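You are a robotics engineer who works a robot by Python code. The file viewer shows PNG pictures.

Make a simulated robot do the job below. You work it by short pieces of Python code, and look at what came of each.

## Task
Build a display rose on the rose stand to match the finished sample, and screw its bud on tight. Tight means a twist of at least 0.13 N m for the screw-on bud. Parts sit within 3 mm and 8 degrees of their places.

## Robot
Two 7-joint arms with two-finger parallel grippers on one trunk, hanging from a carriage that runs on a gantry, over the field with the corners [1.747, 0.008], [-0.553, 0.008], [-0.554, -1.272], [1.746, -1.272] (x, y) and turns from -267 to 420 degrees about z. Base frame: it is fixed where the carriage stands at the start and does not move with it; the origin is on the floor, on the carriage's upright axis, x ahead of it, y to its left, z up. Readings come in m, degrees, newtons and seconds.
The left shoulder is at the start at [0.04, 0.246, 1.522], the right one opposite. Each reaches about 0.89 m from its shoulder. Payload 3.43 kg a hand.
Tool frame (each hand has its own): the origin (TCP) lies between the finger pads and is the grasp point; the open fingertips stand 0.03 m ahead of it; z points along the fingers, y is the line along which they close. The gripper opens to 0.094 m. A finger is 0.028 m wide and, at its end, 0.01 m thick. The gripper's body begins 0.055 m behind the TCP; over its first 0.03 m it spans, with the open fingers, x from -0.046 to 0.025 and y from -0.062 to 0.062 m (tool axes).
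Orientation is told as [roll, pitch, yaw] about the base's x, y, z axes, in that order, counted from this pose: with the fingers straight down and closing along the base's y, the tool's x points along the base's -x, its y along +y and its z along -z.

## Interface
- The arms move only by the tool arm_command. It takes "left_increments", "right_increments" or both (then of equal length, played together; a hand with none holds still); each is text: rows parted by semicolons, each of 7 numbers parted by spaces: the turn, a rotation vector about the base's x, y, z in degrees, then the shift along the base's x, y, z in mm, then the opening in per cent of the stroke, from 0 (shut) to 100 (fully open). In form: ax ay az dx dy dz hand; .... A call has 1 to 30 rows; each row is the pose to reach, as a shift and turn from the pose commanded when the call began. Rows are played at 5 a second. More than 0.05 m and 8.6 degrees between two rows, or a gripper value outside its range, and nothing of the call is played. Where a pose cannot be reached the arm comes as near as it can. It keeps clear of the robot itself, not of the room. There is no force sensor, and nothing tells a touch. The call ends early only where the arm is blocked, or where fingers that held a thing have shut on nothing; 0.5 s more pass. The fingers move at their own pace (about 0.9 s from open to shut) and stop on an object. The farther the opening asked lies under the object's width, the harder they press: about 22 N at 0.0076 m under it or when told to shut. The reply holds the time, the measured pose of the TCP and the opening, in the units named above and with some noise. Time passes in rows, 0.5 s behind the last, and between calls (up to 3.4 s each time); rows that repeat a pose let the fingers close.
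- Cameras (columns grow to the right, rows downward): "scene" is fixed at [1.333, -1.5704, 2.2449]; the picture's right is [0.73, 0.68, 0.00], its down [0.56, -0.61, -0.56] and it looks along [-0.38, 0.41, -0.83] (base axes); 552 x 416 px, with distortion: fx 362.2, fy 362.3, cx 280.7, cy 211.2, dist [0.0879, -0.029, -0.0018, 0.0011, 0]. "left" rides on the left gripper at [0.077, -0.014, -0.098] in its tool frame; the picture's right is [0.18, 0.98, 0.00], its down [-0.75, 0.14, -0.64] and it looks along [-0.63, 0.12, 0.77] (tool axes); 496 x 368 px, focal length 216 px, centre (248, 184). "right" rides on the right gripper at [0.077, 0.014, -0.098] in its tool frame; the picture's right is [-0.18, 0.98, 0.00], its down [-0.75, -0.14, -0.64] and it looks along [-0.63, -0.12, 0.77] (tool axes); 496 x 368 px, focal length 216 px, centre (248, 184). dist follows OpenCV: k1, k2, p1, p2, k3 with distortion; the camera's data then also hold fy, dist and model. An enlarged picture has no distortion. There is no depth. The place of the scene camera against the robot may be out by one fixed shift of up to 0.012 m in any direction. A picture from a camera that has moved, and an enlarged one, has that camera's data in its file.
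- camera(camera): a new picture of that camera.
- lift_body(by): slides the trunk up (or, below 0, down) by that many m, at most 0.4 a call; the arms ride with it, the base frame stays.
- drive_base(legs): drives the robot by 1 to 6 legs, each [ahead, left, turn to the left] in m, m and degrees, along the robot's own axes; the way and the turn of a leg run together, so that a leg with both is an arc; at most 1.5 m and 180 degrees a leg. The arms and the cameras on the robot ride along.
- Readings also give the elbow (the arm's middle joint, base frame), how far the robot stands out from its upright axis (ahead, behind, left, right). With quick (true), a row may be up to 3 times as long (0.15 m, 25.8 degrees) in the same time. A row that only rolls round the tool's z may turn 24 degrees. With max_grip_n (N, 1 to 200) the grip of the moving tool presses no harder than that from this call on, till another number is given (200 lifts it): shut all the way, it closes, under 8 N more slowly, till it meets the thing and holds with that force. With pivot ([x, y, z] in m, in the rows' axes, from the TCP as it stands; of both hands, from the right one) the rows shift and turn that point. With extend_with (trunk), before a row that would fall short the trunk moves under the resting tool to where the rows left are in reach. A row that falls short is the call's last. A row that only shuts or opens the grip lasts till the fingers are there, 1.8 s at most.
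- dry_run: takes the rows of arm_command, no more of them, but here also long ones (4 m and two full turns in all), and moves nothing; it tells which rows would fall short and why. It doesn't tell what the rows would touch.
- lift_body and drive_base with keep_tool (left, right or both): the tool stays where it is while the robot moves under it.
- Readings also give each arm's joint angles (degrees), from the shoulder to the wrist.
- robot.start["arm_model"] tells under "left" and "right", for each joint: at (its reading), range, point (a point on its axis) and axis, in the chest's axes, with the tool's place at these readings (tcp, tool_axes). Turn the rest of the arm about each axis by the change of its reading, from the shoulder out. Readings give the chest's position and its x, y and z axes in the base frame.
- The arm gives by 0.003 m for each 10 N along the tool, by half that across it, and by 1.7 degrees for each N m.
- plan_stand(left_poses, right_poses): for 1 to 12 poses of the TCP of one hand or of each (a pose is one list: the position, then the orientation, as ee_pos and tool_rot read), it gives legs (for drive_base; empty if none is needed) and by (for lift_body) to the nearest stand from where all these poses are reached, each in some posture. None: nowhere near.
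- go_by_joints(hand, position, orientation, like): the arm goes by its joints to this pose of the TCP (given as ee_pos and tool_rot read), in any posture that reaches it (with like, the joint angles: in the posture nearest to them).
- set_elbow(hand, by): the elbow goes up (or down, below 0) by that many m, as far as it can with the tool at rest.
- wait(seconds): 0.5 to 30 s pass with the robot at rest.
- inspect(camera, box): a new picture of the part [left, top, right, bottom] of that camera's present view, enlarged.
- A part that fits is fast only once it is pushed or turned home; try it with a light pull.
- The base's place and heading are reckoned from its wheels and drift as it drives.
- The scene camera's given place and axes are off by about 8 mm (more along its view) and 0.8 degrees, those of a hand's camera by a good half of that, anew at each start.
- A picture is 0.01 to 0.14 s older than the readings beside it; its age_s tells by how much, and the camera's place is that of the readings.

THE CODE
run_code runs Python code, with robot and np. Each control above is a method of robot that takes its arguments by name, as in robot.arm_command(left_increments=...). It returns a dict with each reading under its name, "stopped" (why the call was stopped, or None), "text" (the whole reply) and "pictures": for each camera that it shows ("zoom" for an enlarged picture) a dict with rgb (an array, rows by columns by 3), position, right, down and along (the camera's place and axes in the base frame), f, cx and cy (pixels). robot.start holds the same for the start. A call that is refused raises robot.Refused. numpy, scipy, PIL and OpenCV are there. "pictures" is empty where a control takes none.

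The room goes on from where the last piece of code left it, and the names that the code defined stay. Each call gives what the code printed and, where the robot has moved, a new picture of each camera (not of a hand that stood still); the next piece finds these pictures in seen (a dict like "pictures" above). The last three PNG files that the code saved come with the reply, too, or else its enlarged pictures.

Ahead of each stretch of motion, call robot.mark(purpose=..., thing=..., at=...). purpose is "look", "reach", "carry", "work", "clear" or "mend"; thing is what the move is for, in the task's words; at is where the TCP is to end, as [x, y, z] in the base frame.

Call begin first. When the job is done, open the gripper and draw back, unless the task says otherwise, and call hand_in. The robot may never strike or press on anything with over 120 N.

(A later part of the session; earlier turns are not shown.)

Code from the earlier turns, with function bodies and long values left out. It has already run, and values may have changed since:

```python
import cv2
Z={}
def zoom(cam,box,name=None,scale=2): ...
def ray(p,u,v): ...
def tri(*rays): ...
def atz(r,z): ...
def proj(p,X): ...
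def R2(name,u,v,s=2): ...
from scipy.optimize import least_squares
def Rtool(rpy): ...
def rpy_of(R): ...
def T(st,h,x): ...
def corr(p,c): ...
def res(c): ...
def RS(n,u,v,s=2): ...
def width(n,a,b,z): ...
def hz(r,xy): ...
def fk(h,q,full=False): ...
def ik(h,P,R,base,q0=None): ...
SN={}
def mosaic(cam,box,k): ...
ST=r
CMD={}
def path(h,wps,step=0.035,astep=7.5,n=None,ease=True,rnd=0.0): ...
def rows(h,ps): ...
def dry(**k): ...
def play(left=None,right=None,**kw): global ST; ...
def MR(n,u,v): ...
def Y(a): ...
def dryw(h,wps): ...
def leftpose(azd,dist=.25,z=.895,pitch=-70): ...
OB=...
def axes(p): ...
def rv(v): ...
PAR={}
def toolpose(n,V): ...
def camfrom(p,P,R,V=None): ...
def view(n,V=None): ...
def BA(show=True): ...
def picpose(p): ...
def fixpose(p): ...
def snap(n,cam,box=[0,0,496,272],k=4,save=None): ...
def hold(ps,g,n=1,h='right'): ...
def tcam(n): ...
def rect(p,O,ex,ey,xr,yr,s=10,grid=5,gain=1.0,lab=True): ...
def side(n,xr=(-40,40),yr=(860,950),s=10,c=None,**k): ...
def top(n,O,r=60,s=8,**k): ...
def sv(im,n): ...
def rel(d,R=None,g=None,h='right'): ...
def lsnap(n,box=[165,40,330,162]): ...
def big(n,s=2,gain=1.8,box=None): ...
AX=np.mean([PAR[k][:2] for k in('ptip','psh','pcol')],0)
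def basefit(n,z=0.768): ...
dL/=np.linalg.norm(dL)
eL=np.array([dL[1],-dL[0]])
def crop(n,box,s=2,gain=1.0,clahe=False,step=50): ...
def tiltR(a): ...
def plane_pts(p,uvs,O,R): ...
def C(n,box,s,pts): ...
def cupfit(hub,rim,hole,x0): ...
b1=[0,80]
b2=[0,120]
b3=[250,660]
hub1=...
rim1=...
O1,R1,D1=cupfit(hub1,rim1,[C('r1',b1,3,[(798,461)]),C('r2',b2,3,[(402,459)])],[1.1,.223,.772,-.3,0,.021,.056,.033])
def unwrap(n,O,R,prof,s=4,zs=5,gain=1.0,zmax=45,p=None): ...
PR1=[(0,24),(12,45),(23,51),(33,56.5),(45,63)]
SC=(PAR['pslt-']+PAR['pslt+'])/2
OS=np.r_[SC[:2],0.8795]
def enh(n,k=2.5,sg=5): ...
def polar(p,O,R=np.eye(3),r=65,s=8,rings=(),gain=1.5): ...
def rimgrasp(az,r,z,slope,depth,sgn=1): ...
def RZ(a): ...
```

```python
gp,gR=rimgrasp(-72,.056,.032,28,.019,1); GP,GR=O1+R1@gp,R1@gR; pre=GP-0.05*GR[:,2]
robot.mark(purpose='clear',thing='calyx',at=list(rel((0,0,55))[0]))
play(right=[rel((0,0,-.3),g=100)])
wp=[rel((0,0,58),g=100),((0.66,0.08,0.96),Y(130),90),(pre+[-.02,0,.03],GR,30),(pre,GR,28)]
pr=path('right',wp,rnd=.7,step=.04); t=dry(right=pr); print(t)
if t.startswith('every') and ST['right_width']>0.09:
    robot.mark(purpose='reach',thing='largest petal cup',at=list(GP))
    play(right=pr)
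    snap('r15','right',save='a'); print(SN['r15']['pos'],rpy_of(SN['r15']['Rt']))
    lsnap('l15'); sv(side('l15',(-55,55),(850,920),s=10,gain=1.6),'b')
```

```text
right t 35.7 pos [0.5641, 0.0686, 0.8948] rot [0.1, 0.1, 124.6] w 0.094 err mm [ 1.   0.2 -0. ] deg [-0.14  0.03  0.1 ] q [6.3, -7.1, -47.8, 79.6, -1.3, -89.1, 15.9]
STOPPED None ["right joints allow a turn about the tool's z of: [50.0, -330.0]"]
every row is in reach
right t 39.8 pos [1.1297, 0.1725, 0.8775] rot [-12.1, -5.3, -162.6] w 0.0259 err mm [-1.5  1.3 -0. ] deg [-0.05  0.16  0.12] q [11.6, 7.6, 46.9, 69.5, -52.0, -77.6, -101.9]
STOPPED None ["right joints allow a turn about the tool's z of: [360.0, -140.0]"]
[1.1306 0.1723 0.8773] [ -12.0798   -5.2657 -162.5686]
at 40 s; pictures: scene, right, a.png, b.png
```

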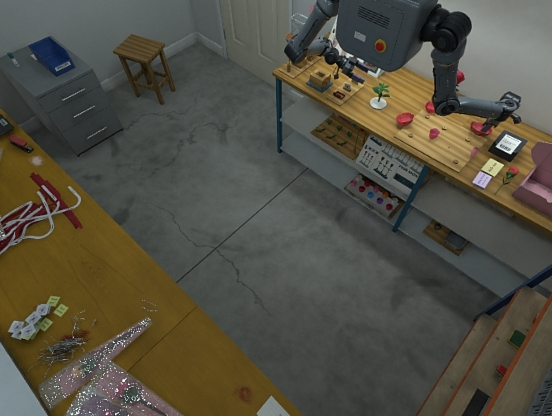

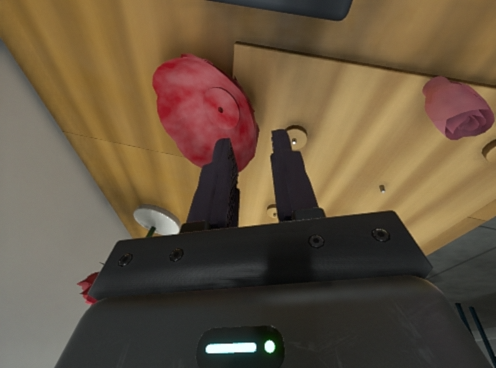

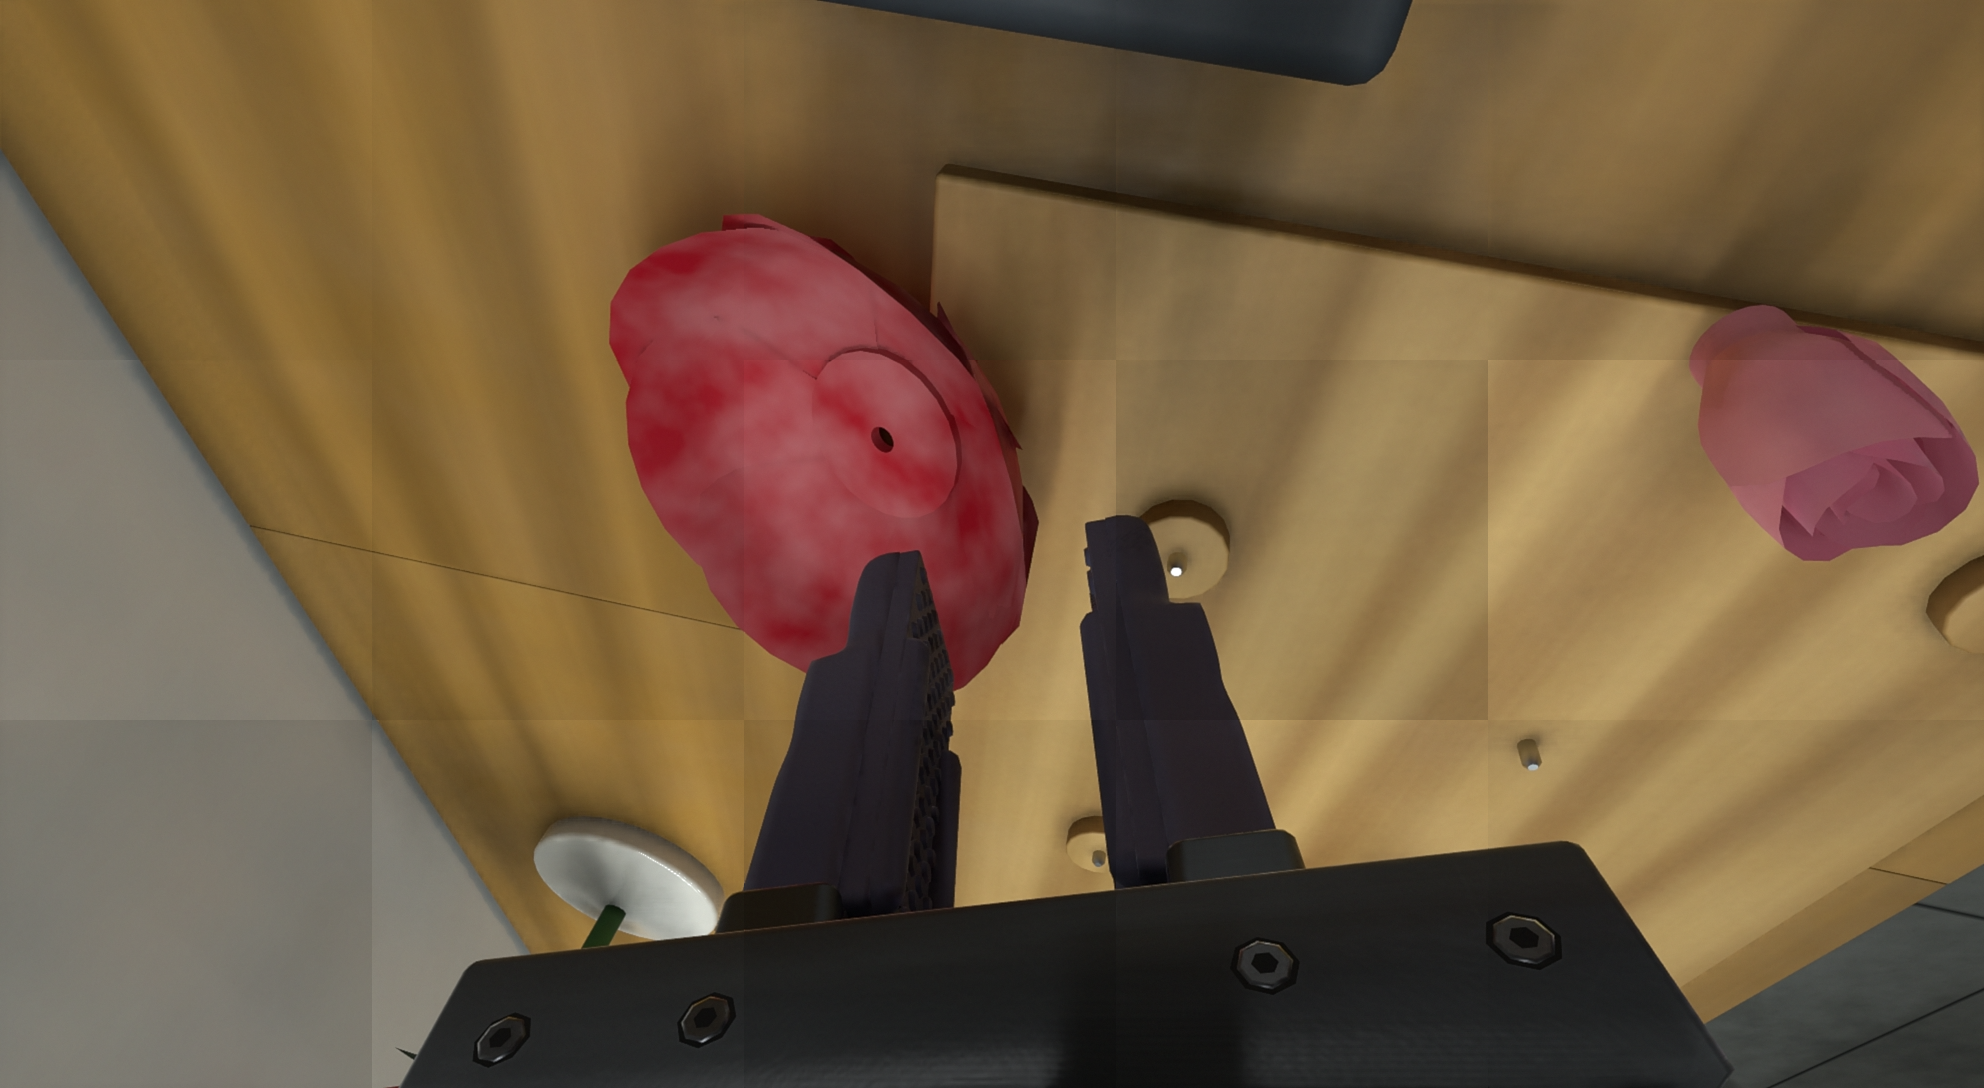

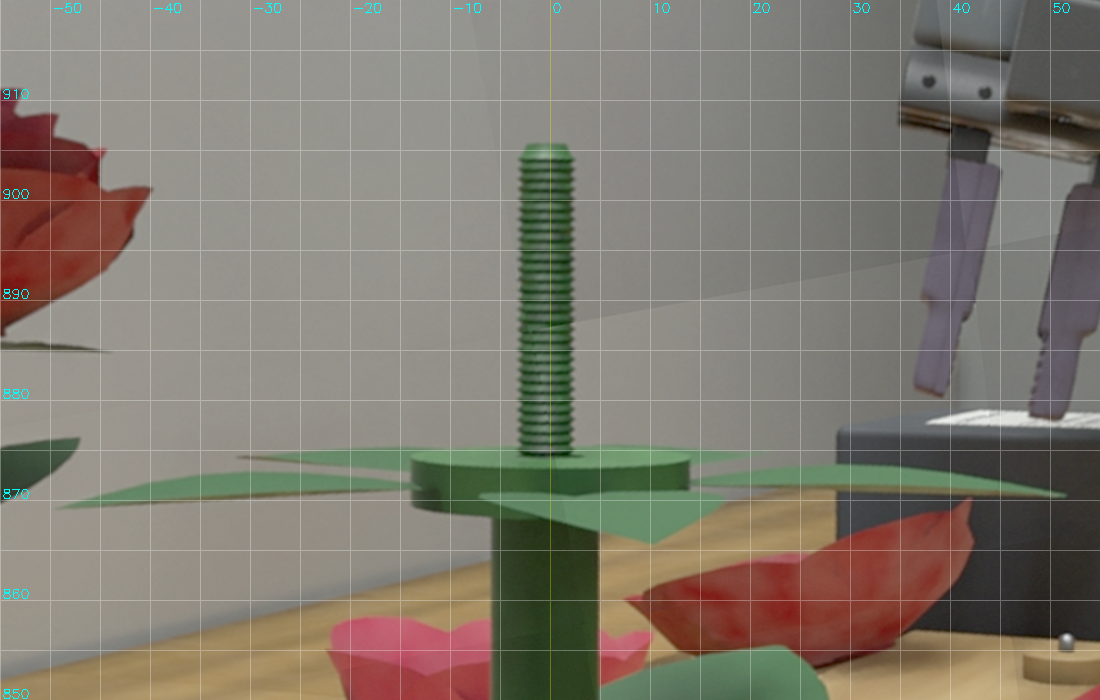

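```python
for k,uv in dict(pinD=(1176,571),pinE=(1533,767),pinC=(1098,864),h1=(882,439)).items(): OB[k]['r15']=uv
BA(['right','nr15','ph1','ppinD','ptip'])
hub1.append(C('r15',[0,0],1,[(817,379),(830,357),(860,349),(900,361),(935,390),(957,440),(955,480),(935,511),(900,516)]))
rim1.append(C('r15',[0,0],1,[(610,305),(630,268),(700,237),(780,226),(880,288),(960,360),(1005,450),(1027,575),(1019,627),(970,682),(780,660),(720,605),(660,520),(626,410)]))
O1,R1,D1=cupfit(hub1,rim1,[C('r1',b1,3,[(798,461)]),C('r2',b2,3,[(402,459)]),C('r15',[0,0],1,[(882,439)])],[1.1,.223,.772,-.3,0,.021,.056,.033])
def axial(n,O,R,r=65,zr=(-10,50),s=8,**k):
    p=view(n); d=O-p['position']; ex=np.cross(d,R[:,2]); ex/=np.linalg.norm(ex); e=R.T@ex; print(n,'right side azimuth',np.degrees(np.arctan2(e[1],e[0])).round(0),'elev',np.degrees(np.arcsin(-d@R[:,2]/np.linalg.norm(d))).round(0))
    return rect(p,O,ex,R[:,2],(-r,r),zr,s,**k)
sv(np.vstack([axial('l15',O1,R1,gain=1.5),axial('l15',OS,np.eye(3),zr=(-10,80),gain=1.5)]),'a')
sv(polar(enh('r15',1),O1+R1[:,2]*.031,R1,rings=[57],s=7),'b')
```

```text
[(('col', 'r0'), array([-2.1, -0.6])), (('slt-', 'l4'), array([2. , 1.2])), (('ssep', 'l4'), array([-2. , -1.1]))] rms 0.5102055340061936
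right [12.4 -5.6 -1.6  3.8 -2.  -3.4] +- [1.4 1.5 1.3 0.4 0.3 0.7]
nr15 [-0.2 -0.1  0.1  0.2 -0.5 -0.1] +- [1.4 1.4 1.3 0.5 0.5 0.5]
ppinD [1092.2  143.2  781.2] +- [0.5 0.5 0.8]
ph1 [1106.2  223.9  770.4] +- [0.6 0.5 0.9]
ptip [569.9  73.7 905.5] +- [0.5 0.4 0.6]
O [1.1064 0.224  0.7704] tilt 16.6 toward 89.0 rhub,rrim,h [22.1056 57.5234 31.7722] rms 1.06
l15 right side azimuth -70.0 elev 3.0
l15 right side azimuth -51.0 elev 1.0
at 40 s; pictures: a.png, b.png
```

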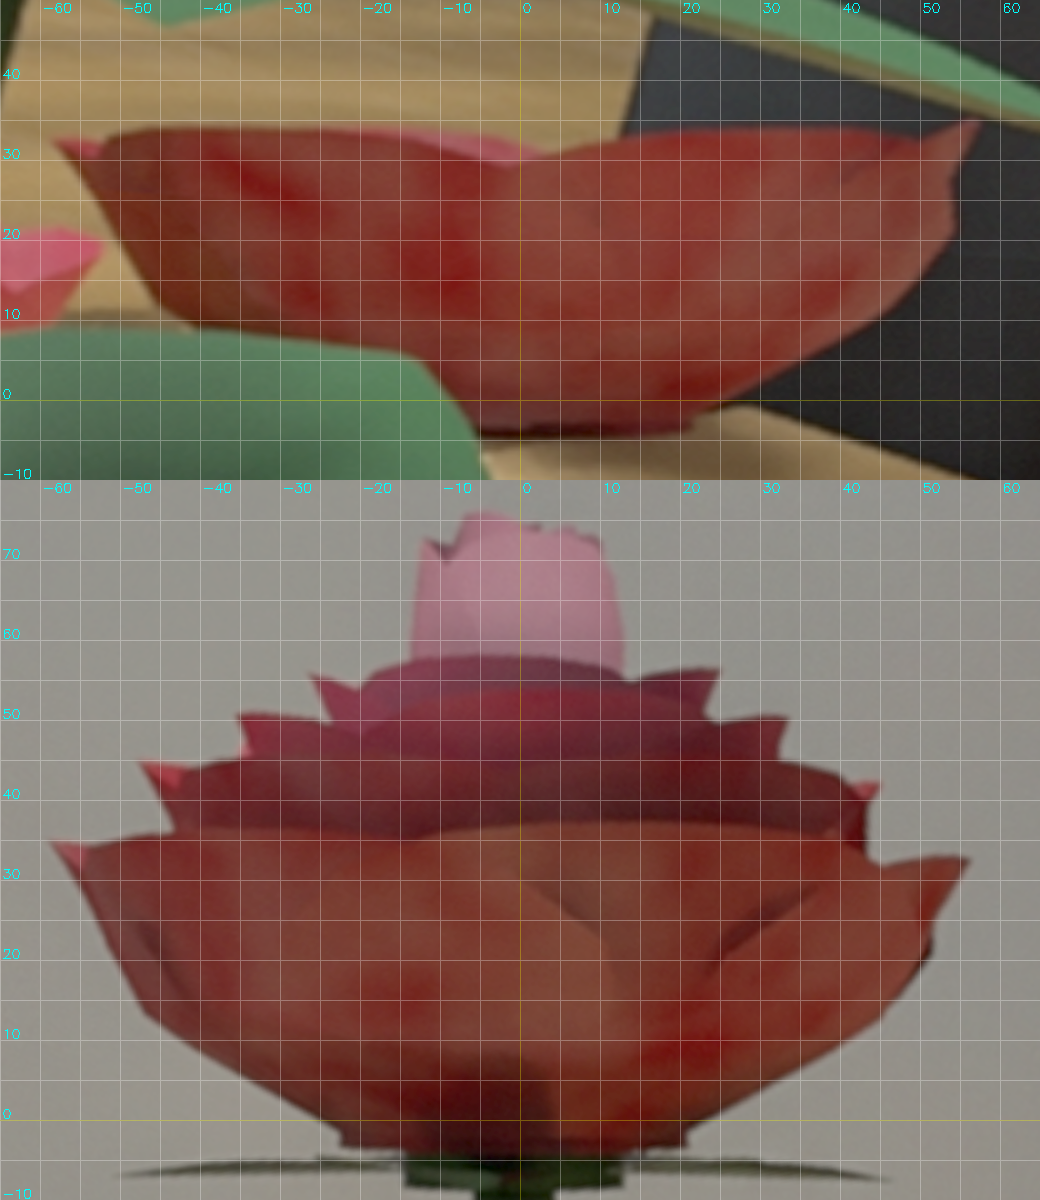

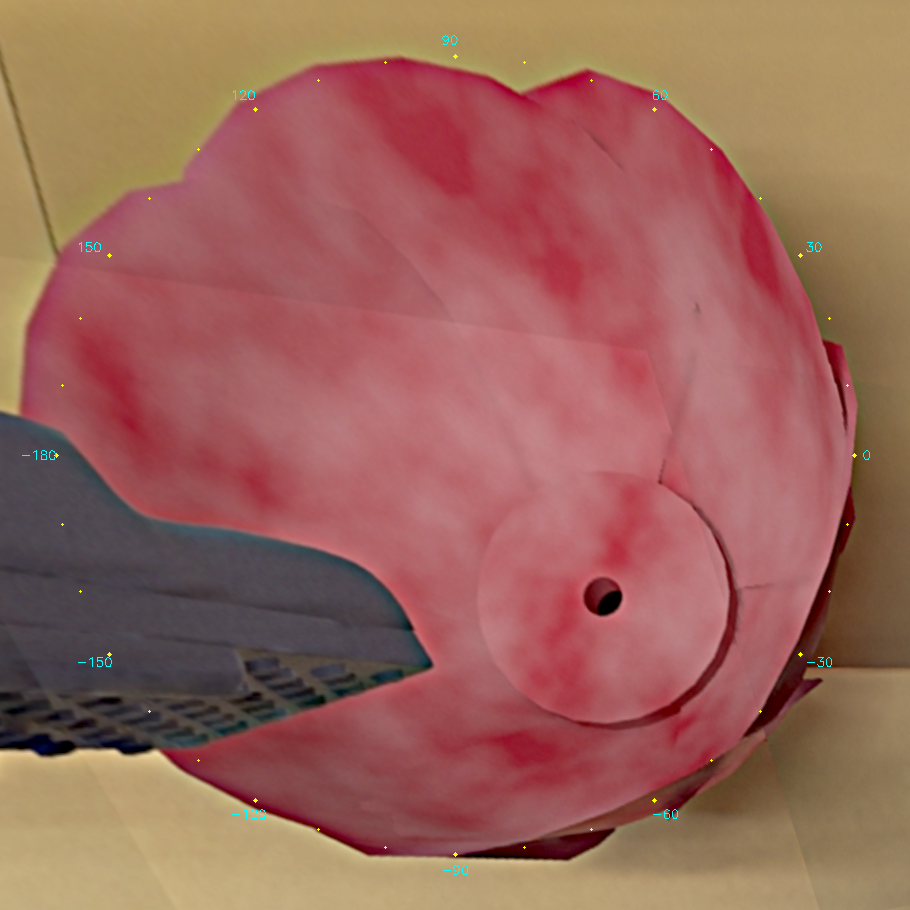

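```python
gp,gR=rimgrasp(-59,.0555,.033,27.5,.019,1); GP,GR=O1+R1@gp,R1@gR
FP,FR=np.r_[AX,.8795]+RZ(12.5)@gp,RZ(12.5)@gR
wp=[(GP-0.025*GR[:,2],GR,22),(GP,GR,20)]
t=dryw('right',wp+[(GP+[0,0,.05],GR,28),(FP+[0.1,0,.06],FR,28),(FP+[0,0,.04],FR,28),(FP,FR,28)]); print(t)
if t.startswith('every'):
    robot.mark(purpose='reach',thing='largest petal cup',at=list(GP))
    play(right=path('right',wp,step=.02))
    snap('r16','right',[100,50,348,234],save='a'); print(SN['r16']['pos'],rpy_of(SN['r16']['Rt']))
    lsnap('l16',[165,40,248,102]); sv(axial('l16',O1,R1,80,(-10,70),gain=1.5),'b')
```

```text
every row is in reach
right t 41.2 pos [1.1381, 0.1858, 0.8259] rot [-13.3, -8.5, -150.3] w 0.0182 err mm [ 0.2 -0.6 -0.1] deg [ 0.09 -0.19 -0.21] q [17.8, 17.0, 39.9, 45.4, -46.2, -67.2, -117.4]
STOPPED None ["right joints allow a turn about the tool's z of: [360.0, -180.0]"]
[1.1376 0.1864 0.8248] [ -13.2352   -8.6275 -150.2553]
l16 right side azimuth -70.0 elev 3.0
at 41 s; pictures: scene, right, a.png, b.png
```

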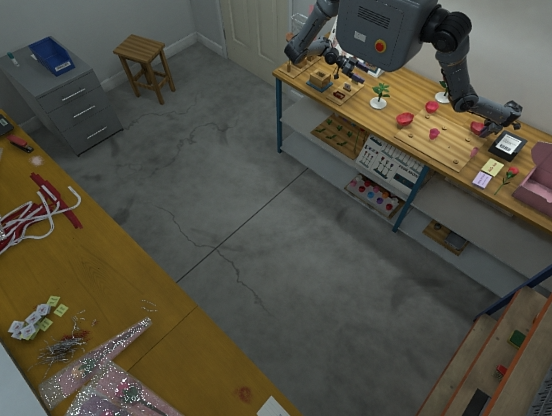

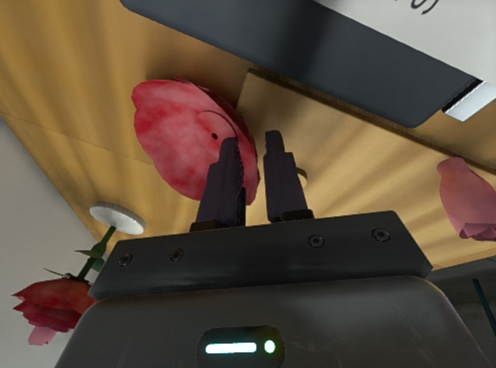

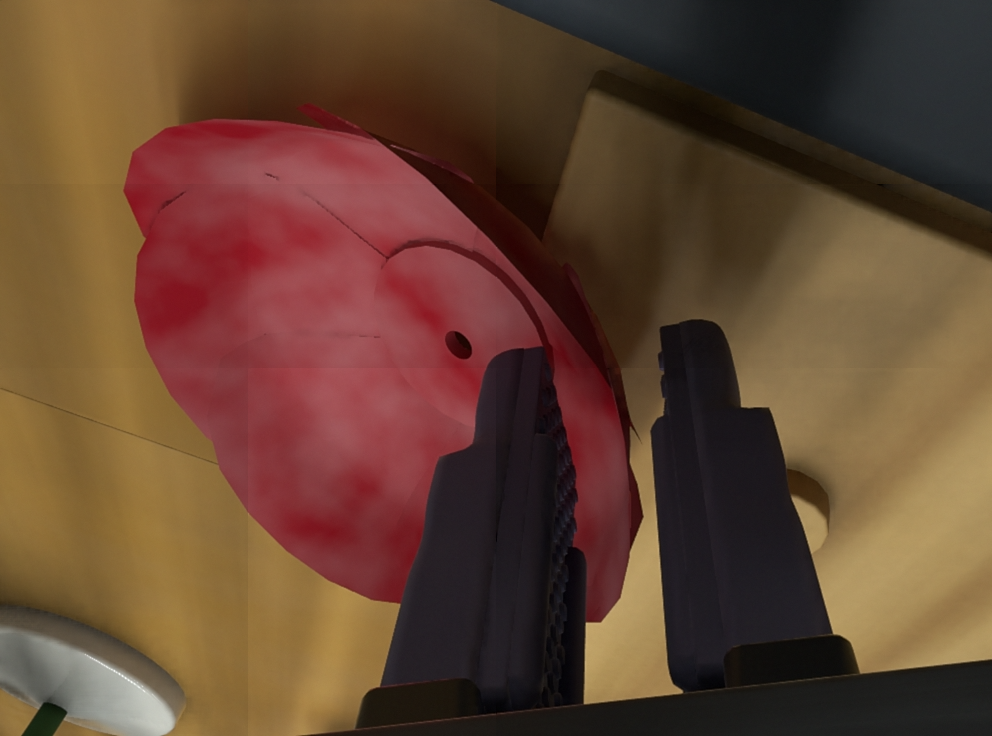

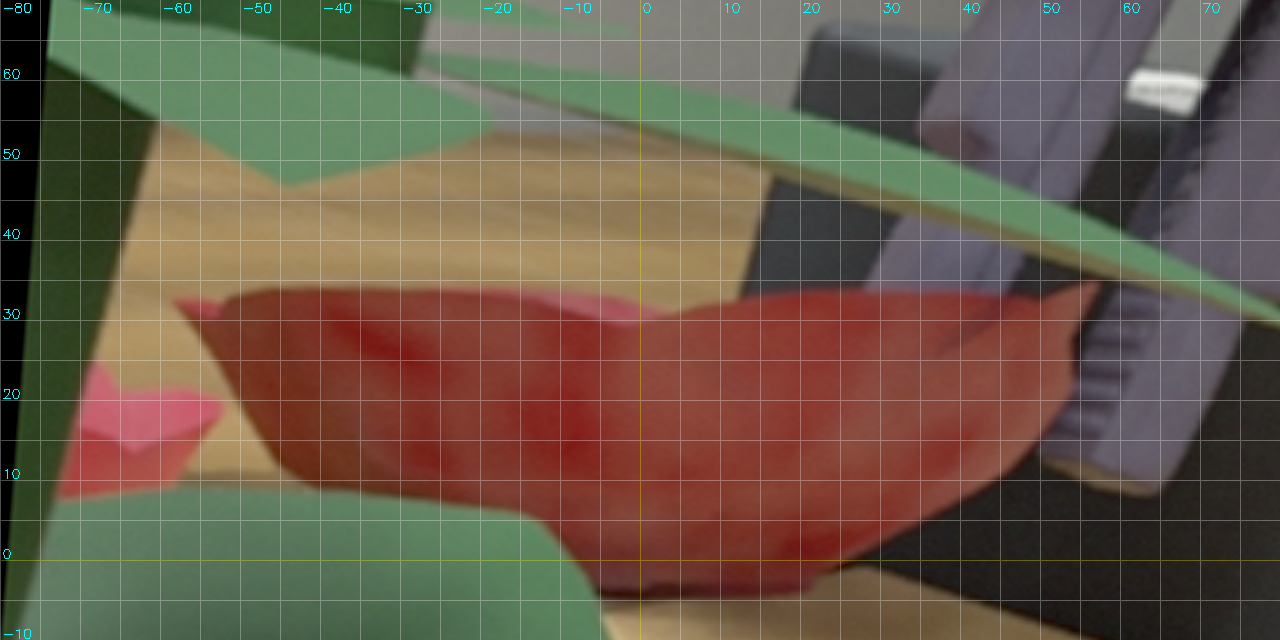

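```python
play(right=[rel((0,0,0.5),g=0)],max_grip_n=10)
snap('r17','right',[100,50,348,234],save='a'); print(SN['r17']['pos'],rpy_of(SN['r17']['Rt']))
lsnap('l17',[165,40,248,102]); sv(axial('l17',O1,R1,80,(-10,70),gain=1.5),'b')
```

```text
right t 42.2 pos [1.1392, 0.187, 0.8264] rot [-13.3, -8.5, -150.3] w 0.0016 err mm [ 1.3  0.6 -0.1] deg [ 0.09 -0.19 -0.21] q [17.7, 17.0, 40.0, 45.6, -46.4, -67.3, -117.2]
STOPPED None ["right joints allow a turn about the tool's z of: [360.0, -180.0]"]
[1.1383 0.1872 0.8261] [ -13.1956   -8.5639 -150.3001]
l17 right side azimuth -70.0 elev 3.0
at 42 s; pictures: scene, right, a.png, b.png
```

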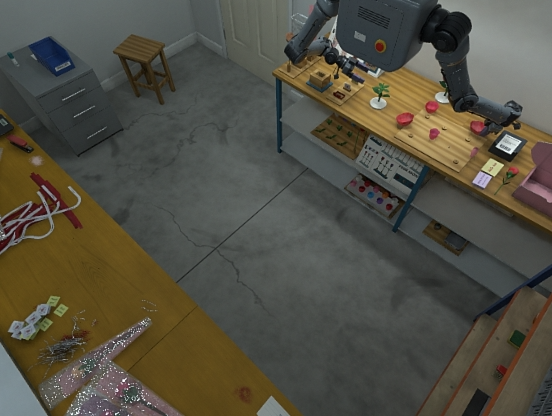

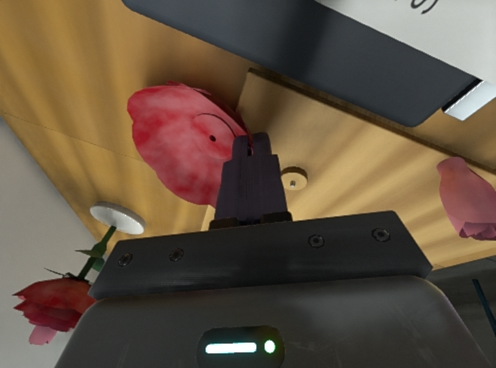

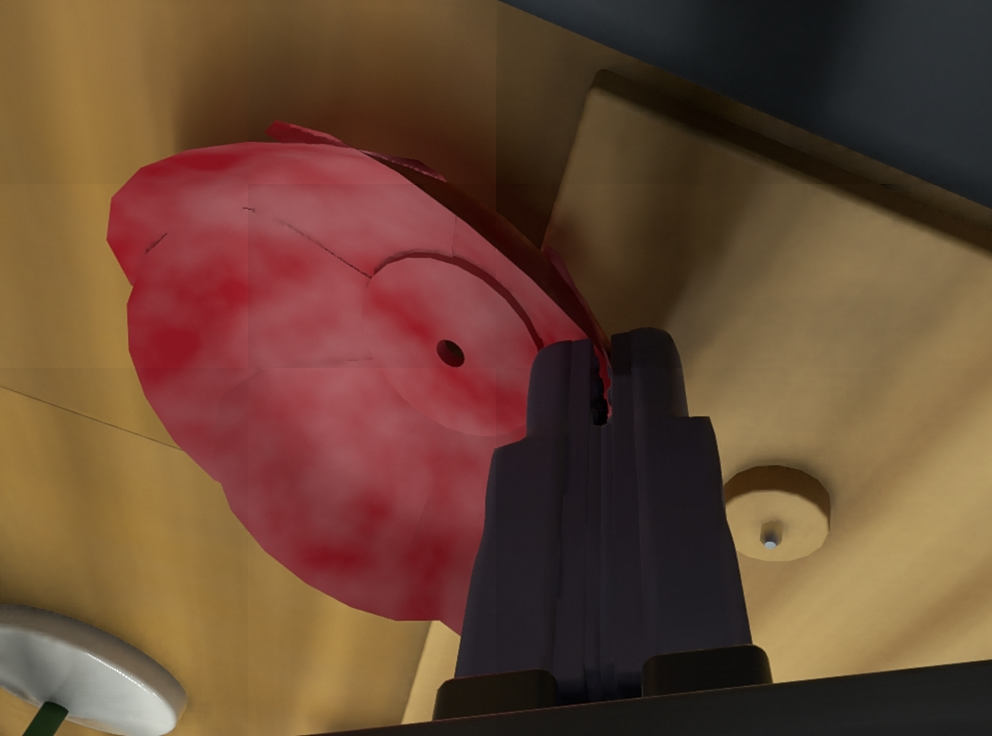

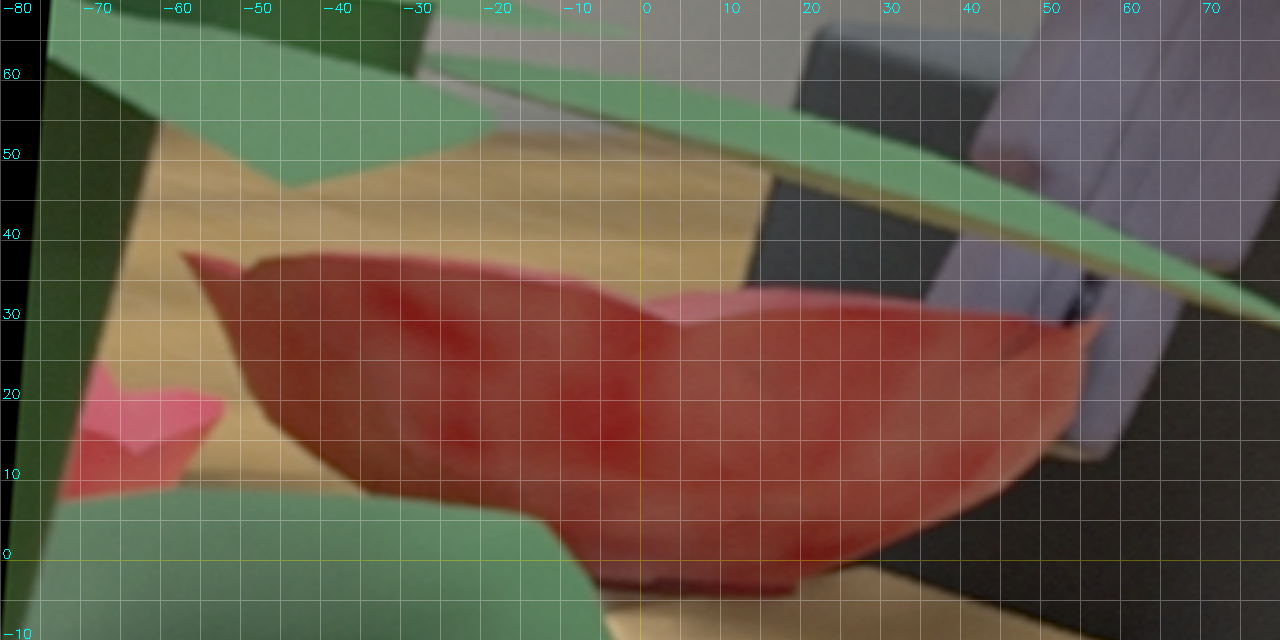

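```python
def c3(b,u,v): return (u/3+b[0],v/3+b[1])
F1={'A':dict(r1=c3(b1,915,972),r2=c3(b2,577,1043),r3=c3(b3,650,542),r15=(611,346),r16=(124,191)),
'N80':dict(r1=c3(b1,990,953),r2=c3(b2,665,1020),r3=c3(b3,715,526),r15=(629,388),r16=(145,237),r9=(217,706)),
'N134':dict(r15=(701,568),r16=(211,441),r9=(402,748)),'V60':dict(r15=(610,305),r16=(133,151),r1=c3(b1,815,962),r2=c3(b2,460,1031)),
'hole':dict(r15=(882,439),r16=(458,345),r1=c3(b1,798,461),r2=c3(b2,402,459)),
'V-102':dict(r15=(1019,627),r16=(620,596),r9=(160,448),r3=c3(b3,330,127))}
def model(F,O,R):
    M={}
    for k,o in F.items():
        X,e=tri(*[ray(view(n),*uv) for n,uv in o.items()]); M[k]=R.T@(X-O); m=M[k]*1000
        print(k,'r %.1f az %.1f z %.1f'%(np.hypot(*m[:2]),np.degrees(np.arctan2(m[1],m[0])),m[2]),np.array(e))
    return M
M1=model(F1,O1,R1); M1['hole']=np.zeros(3)
def pnp(n,M,obs,O0,R0_,hub=None,rh=None):
    p=tcam(n)
    def f(x):
        R=rv(x[3:])@R0_; O=O0+x[:3]; r=[(proj(p,O+R@M[k])-uv)*(3 if k=='hole' else 1) for k,uv in obs.items()]
        if hub is not None: r.append((np.linalg.norm(plane_pts(p,hub,O,R),axis=1)-rh)/.0002)
        return np.concatenate(r)
    s=least_squares(f,np.zeros(6),x_scale=[.001]*3+[.02]*3,loss='soft_l1',f_scale=2); print('res',s.fun.round(1),'d',s.x[:3]*1000,np.degrees(s.x[3:]))
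    return O0+s.x[:3],rv(s.x[3:])@R0_
P_,R_=toolpose('r16',PAR)
oh,Rh=pnp('r17',M1,{'A':(107,238),'N80':(133,287),'N134':(221,483),'V60':(112,200),'hole':(450.5,353)},R_.T@(O1-P_),R_.T@R1)
sv(rect(tcam('r17'),oh,Rh[:,0],Rh[:,1],(-30,30),(-30,30),12,gain=1.5),'a')
```

```text
A r 58.0 az 71.1 z 30.9 [0.3 0.5 0.7 0.4 0.8]
N80 r 55.3 az 81.6 z 28.7 [1.  1.1 1.1 0.8 1.3 1. ]
N134 r 56.4 az 134.7 z 30.3 [0.5 0.8 0.4]
V60 r 58.3 az 59.3 z 32.0 [0.6 0.9 0.3 0.2]
hole r 0.3 az -132.1 z -0.1 [0.2 0.5 0.2 0.3]
V-102 r 57.8 az -100.3 z 30.0 [2.5 4.9 1.8 1.5]
res [ 1.5  3.4 -2.3 -2.6  0.5  0.2 -0.1 -0.5 -0.   0.1] d [-2.1503 -1.5904  0.3704] [ 3.8621 -0.9682 -6.0908]
at 42 s; pictures: a.png
```

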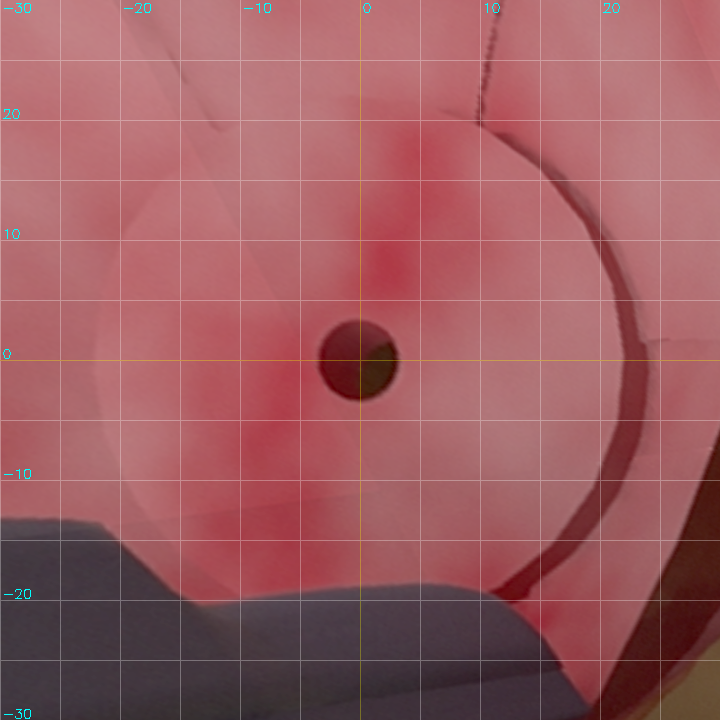

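```python
def place(z,yaw,dxy=(0,0)):
    R=RZ(yaw)@Rh.T; return np.r_[AX+np.array(dxy),z]-R@oh,R
FP,FR=place(0.9175,12.5); print(FP,rpy_of(FR))
wp=[rel((-3,-3,45)),(FP+[0.13,0.03,.022],FR,0),(FP+[0,0,.015],FR,0),(FP,FR,0)]
pr=path('right',wp,rnd=.7,step=.035); t=dry(right=pr+[(FP-[0,0,.04],FR,0)]); print(len(pr),t)
if t.startswith('every'):
    robot.mark(purpose='carry',thing='largest petal cup onto the spindle',at=list(FP-[0,0,.038]))
    play(right=pr)
    snap('r18','right',[100,50,348,234],save='a'); print(SN['r18']['pos'],rpy_of(SN['r18']['Rt']))
    lsnap('l18',[165,70,330,192]); sv(side('l18',(-65,65),(885,965),s=10,gain=1.6),'b')
```

```text
[0.6085 0.0293 0.9627] [ -23.4944   -1.7037 -142.5976]
19 every row is in reach
right t 48.2 pos [0.6091, 0.03, 0.9618] rot [-23.5, -2.0, -142.4] w 0.0014 err mm [ 0.6  0.7 -0.9] deg [-0.18  0.24  0.2 ] q [12.2, 20.3, -62.8, 110.7, -35.5, -72.8, -23.2]
STOPPED None ["right joints allow a turn about the tool's z of: [210.0, -250.0]"]
[0.6089 0.0299 0.9613] [ -23.5797   -1.9215 -142.4017]
at 48 s; pictures: scene, right, a.png, b.png
```

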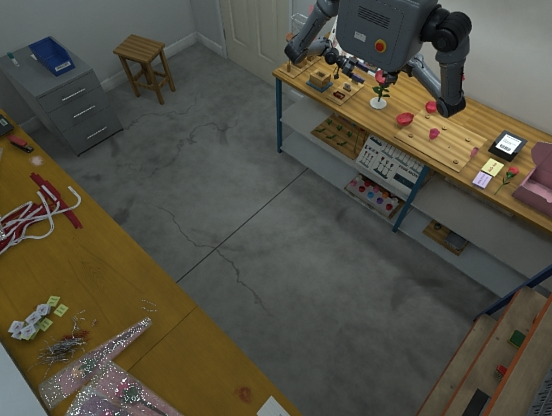

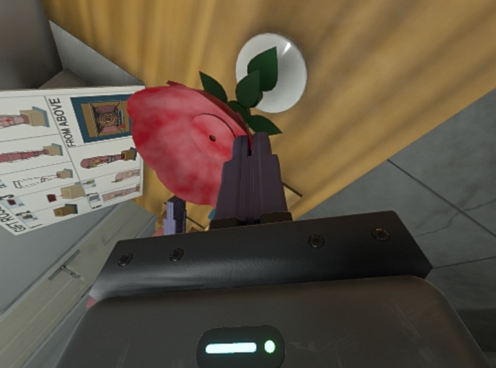

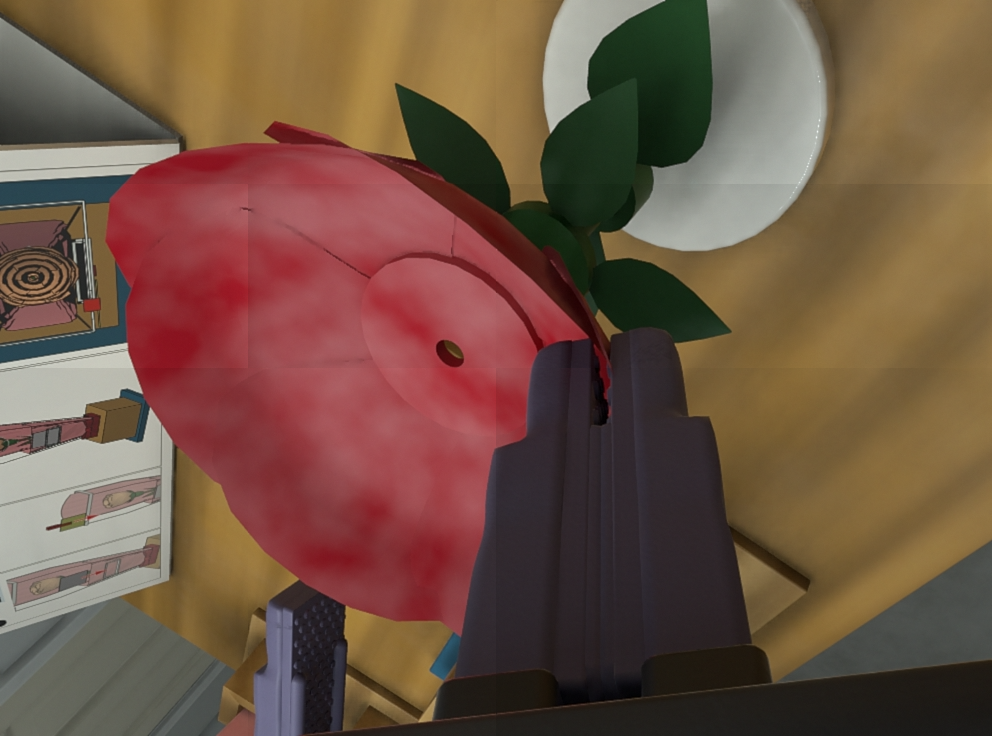

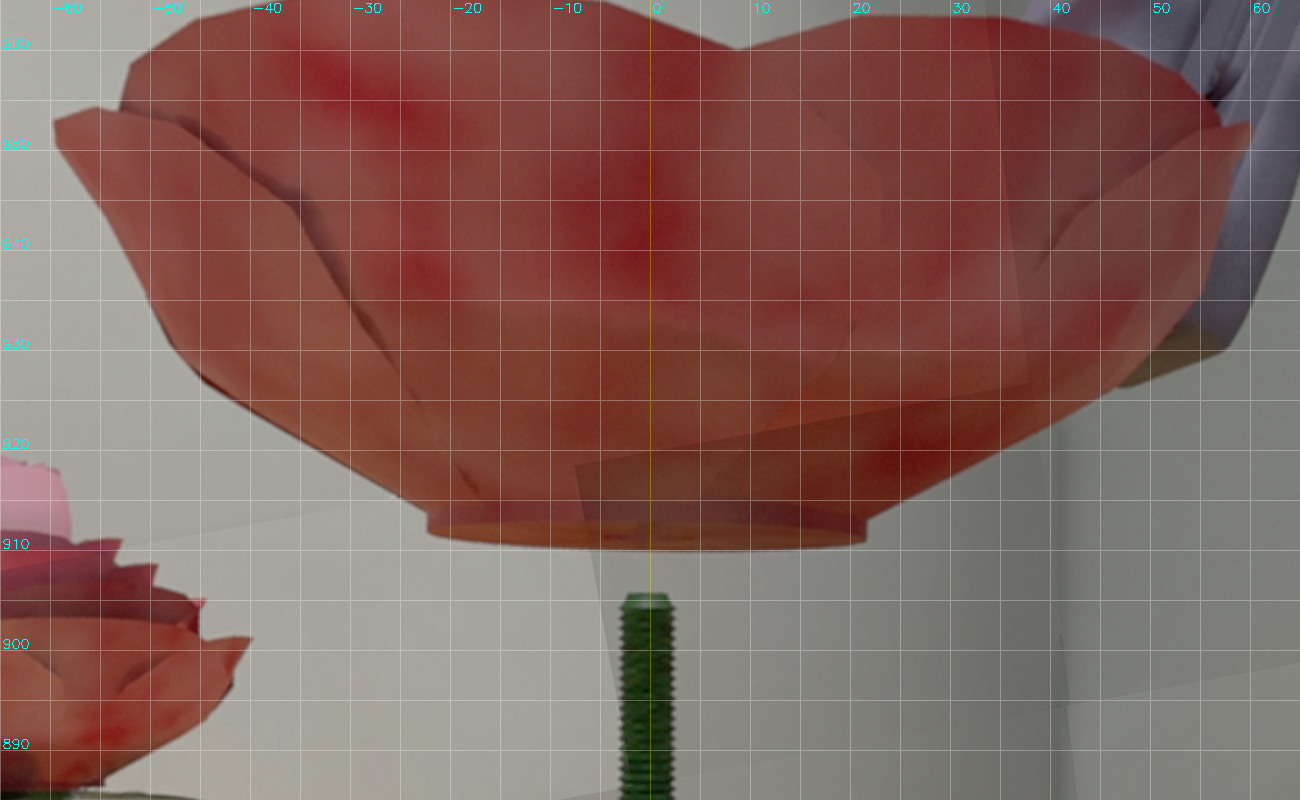

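```python
def at(n,uv,z): return (atz(ray(view(n),*uv),z)[:2]-AX)*1000
def calyxref(n,tips):
    def f(x):
        return np.concatenate([proj(view(n),[AX[0]+x[0]/1000+.0506*np.cos(np.radians(a+x[3])),AX[1]+x[1]/1000+.0506*np.sin(np.radians(a+x[3])),x[2]/1000])-uv for a,uv in tips.items()])
    s=least_squares(f,[0,0,872,0]); return s.x.round(2),s.fun.round(1)
print(calyxref('r18',{0:(635.5,79),72:(396.5,84),-72:(731,331)}))
print(at('r18',(450,353),.9163),at('r18',(450,353),.9153),basefit('r18'))
print(calyxref('r14',{-72:(516,245),0:(179,434),72:(298,705),216:(768,511)}),at('r14',(460,685),.9055))
```

```text
(array([ -1.67,   0.08, 869.72,  -1.9 ]), array([-0.1,  0.1, -0. , -0.1,  0.1, -0.1]))
[0.1433 0.4684] [-0.9064  0.7333] (array([-2.24,  0.49, 48.02]), 96, np.float64(0.28))
(array([  0.14,  -0.67, 870.53,  -2.01]), array([-0.3,  0. , -0.1, -0.2,  0.3, -0.3,  0.2,  0.4])) [ 0.8517 -1.4278]
at 48 s; pictures: none, as the robot has not moved
```

```python
def about(d,rot=(0,0,0),g=None):
    Rm=rv(np.radians(rot)); P,R,_=CMD['right']; c=P+R@oh
    return (c+np.array(d)/1000+Rm@(P-c),Rm@R,CMD['right'][2] if g is None else g)
d3=np.r_[dL,0]; e3=np.r_[eL,0]
play(right=[about((0,0,z),-1.1*d3) for z in (-2.5,-5.5,-8)])
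snap('r19','right',[100,50,348,234],save='a'); print(SN['r19']['pos'],rpy_of(SN['r19']['Rt']))
lsnap('l19',[165,70,330,192]); sv(side('l19',(-40,40),(885,925),s=14,gain=1.6),'b')
```

```text
right t 49.1 pos [0.6092, 0.0293, 0.9549] rot [-22.7, -1.7, -142.6] w 0.0014 err mm [ 1.  -0.8 -0.9] deg [ 0.37 -0.03  0.02] q [11.6, 19.4, -61.7, 109.2, -36.6, -72.8, -23.5]
STOPPED None ["right joints allow a turn about the tool's z of: [210.0, -250.0]"]
[0.6088 0.0311 0.9548] [ -22.5818   -1.7431 -142.5382]
at 49 s; pictures: scene, right, a.png, b.png
```

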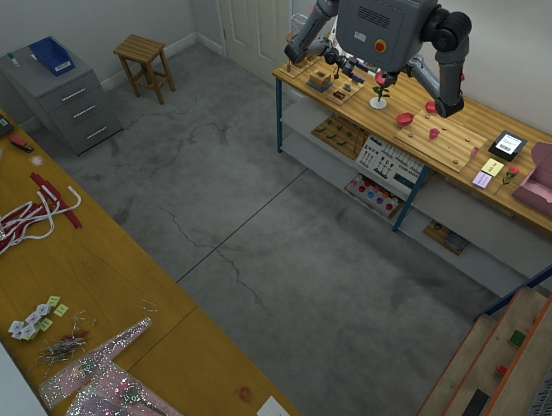

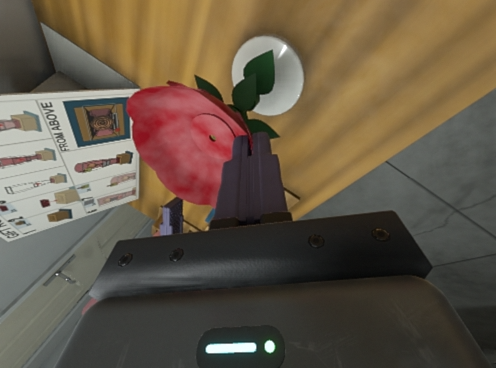

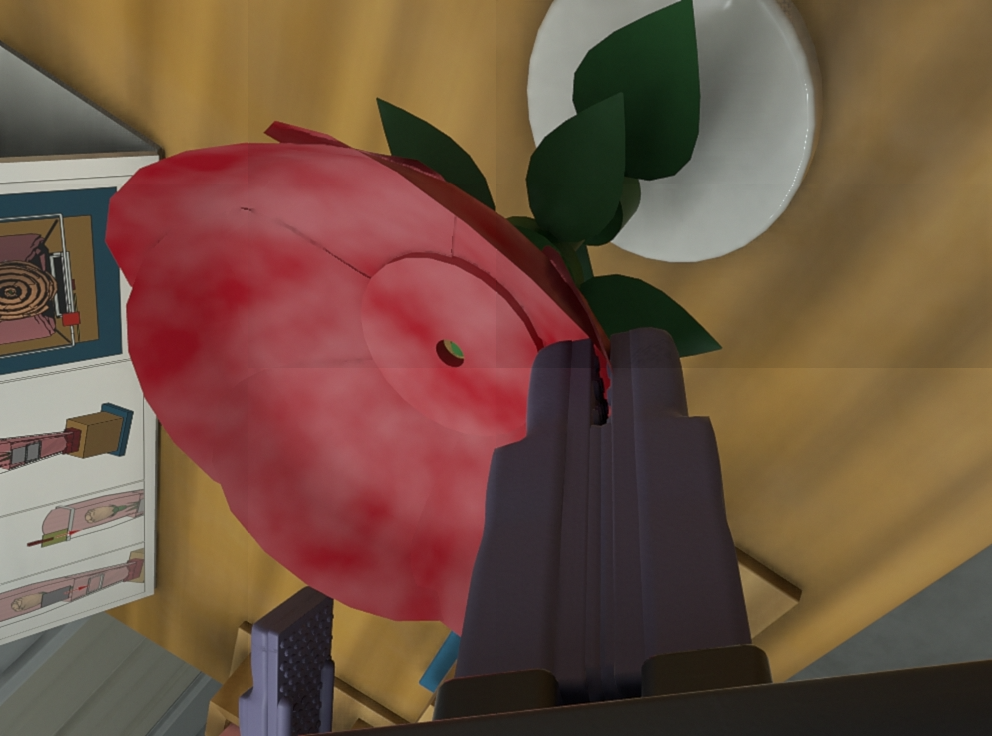

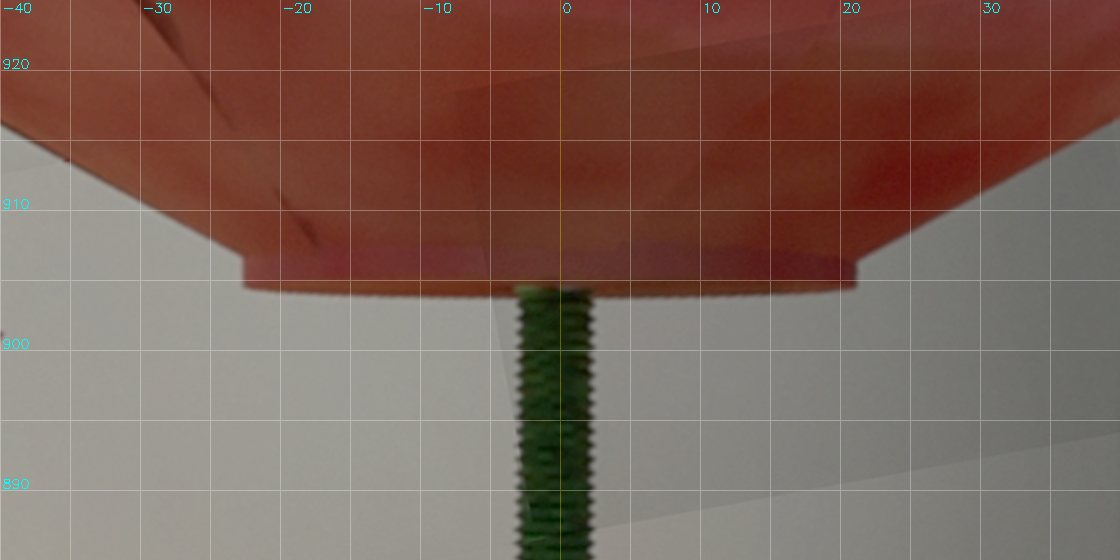

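```python
play(right=[about(0.3*e3+[0,0,z]) for z in (-2,-6,-13,-21,-27,-29.8)])
snap('r20','right',[100,50,348,234]); print(SN['r20']['pos'],rpy_of(SN['r20']['Rt']))
lsnap('l20',[165,50,330,172]); sv(side('l20',(-65,65),(855,925),s=9,gain=1.6),'a')
sv(SN['r20']['rgb'],'b')
sv(np.hstack([crop('r3',[1140,0,1540,320],2.5,clahe=True),crop('l4',[590,0,860,320],2.5,clahe=True)]),'c')
```

```text
right t 50.7 pos [0.6078, 0.0306, 0.9254] rot [-22.7, -1.7, -142.6] w 0.0016 err mm [-0.5  0.8 -0.6] deg [ 0.37 -0.03  0.02] q [16.0, 21.2, -69.5, 105.0, -28.8, -68.0, -24.1]
STOPPED None ["right joints allow a turn about the tool's z of: [180.0, -240.0]"]
[0.6075 0.0302 0.9251] [ -22.6863   -1.7184 -142.52  ]
at 51 s; pictures: scene, right, a.png, b.png, c.png
```

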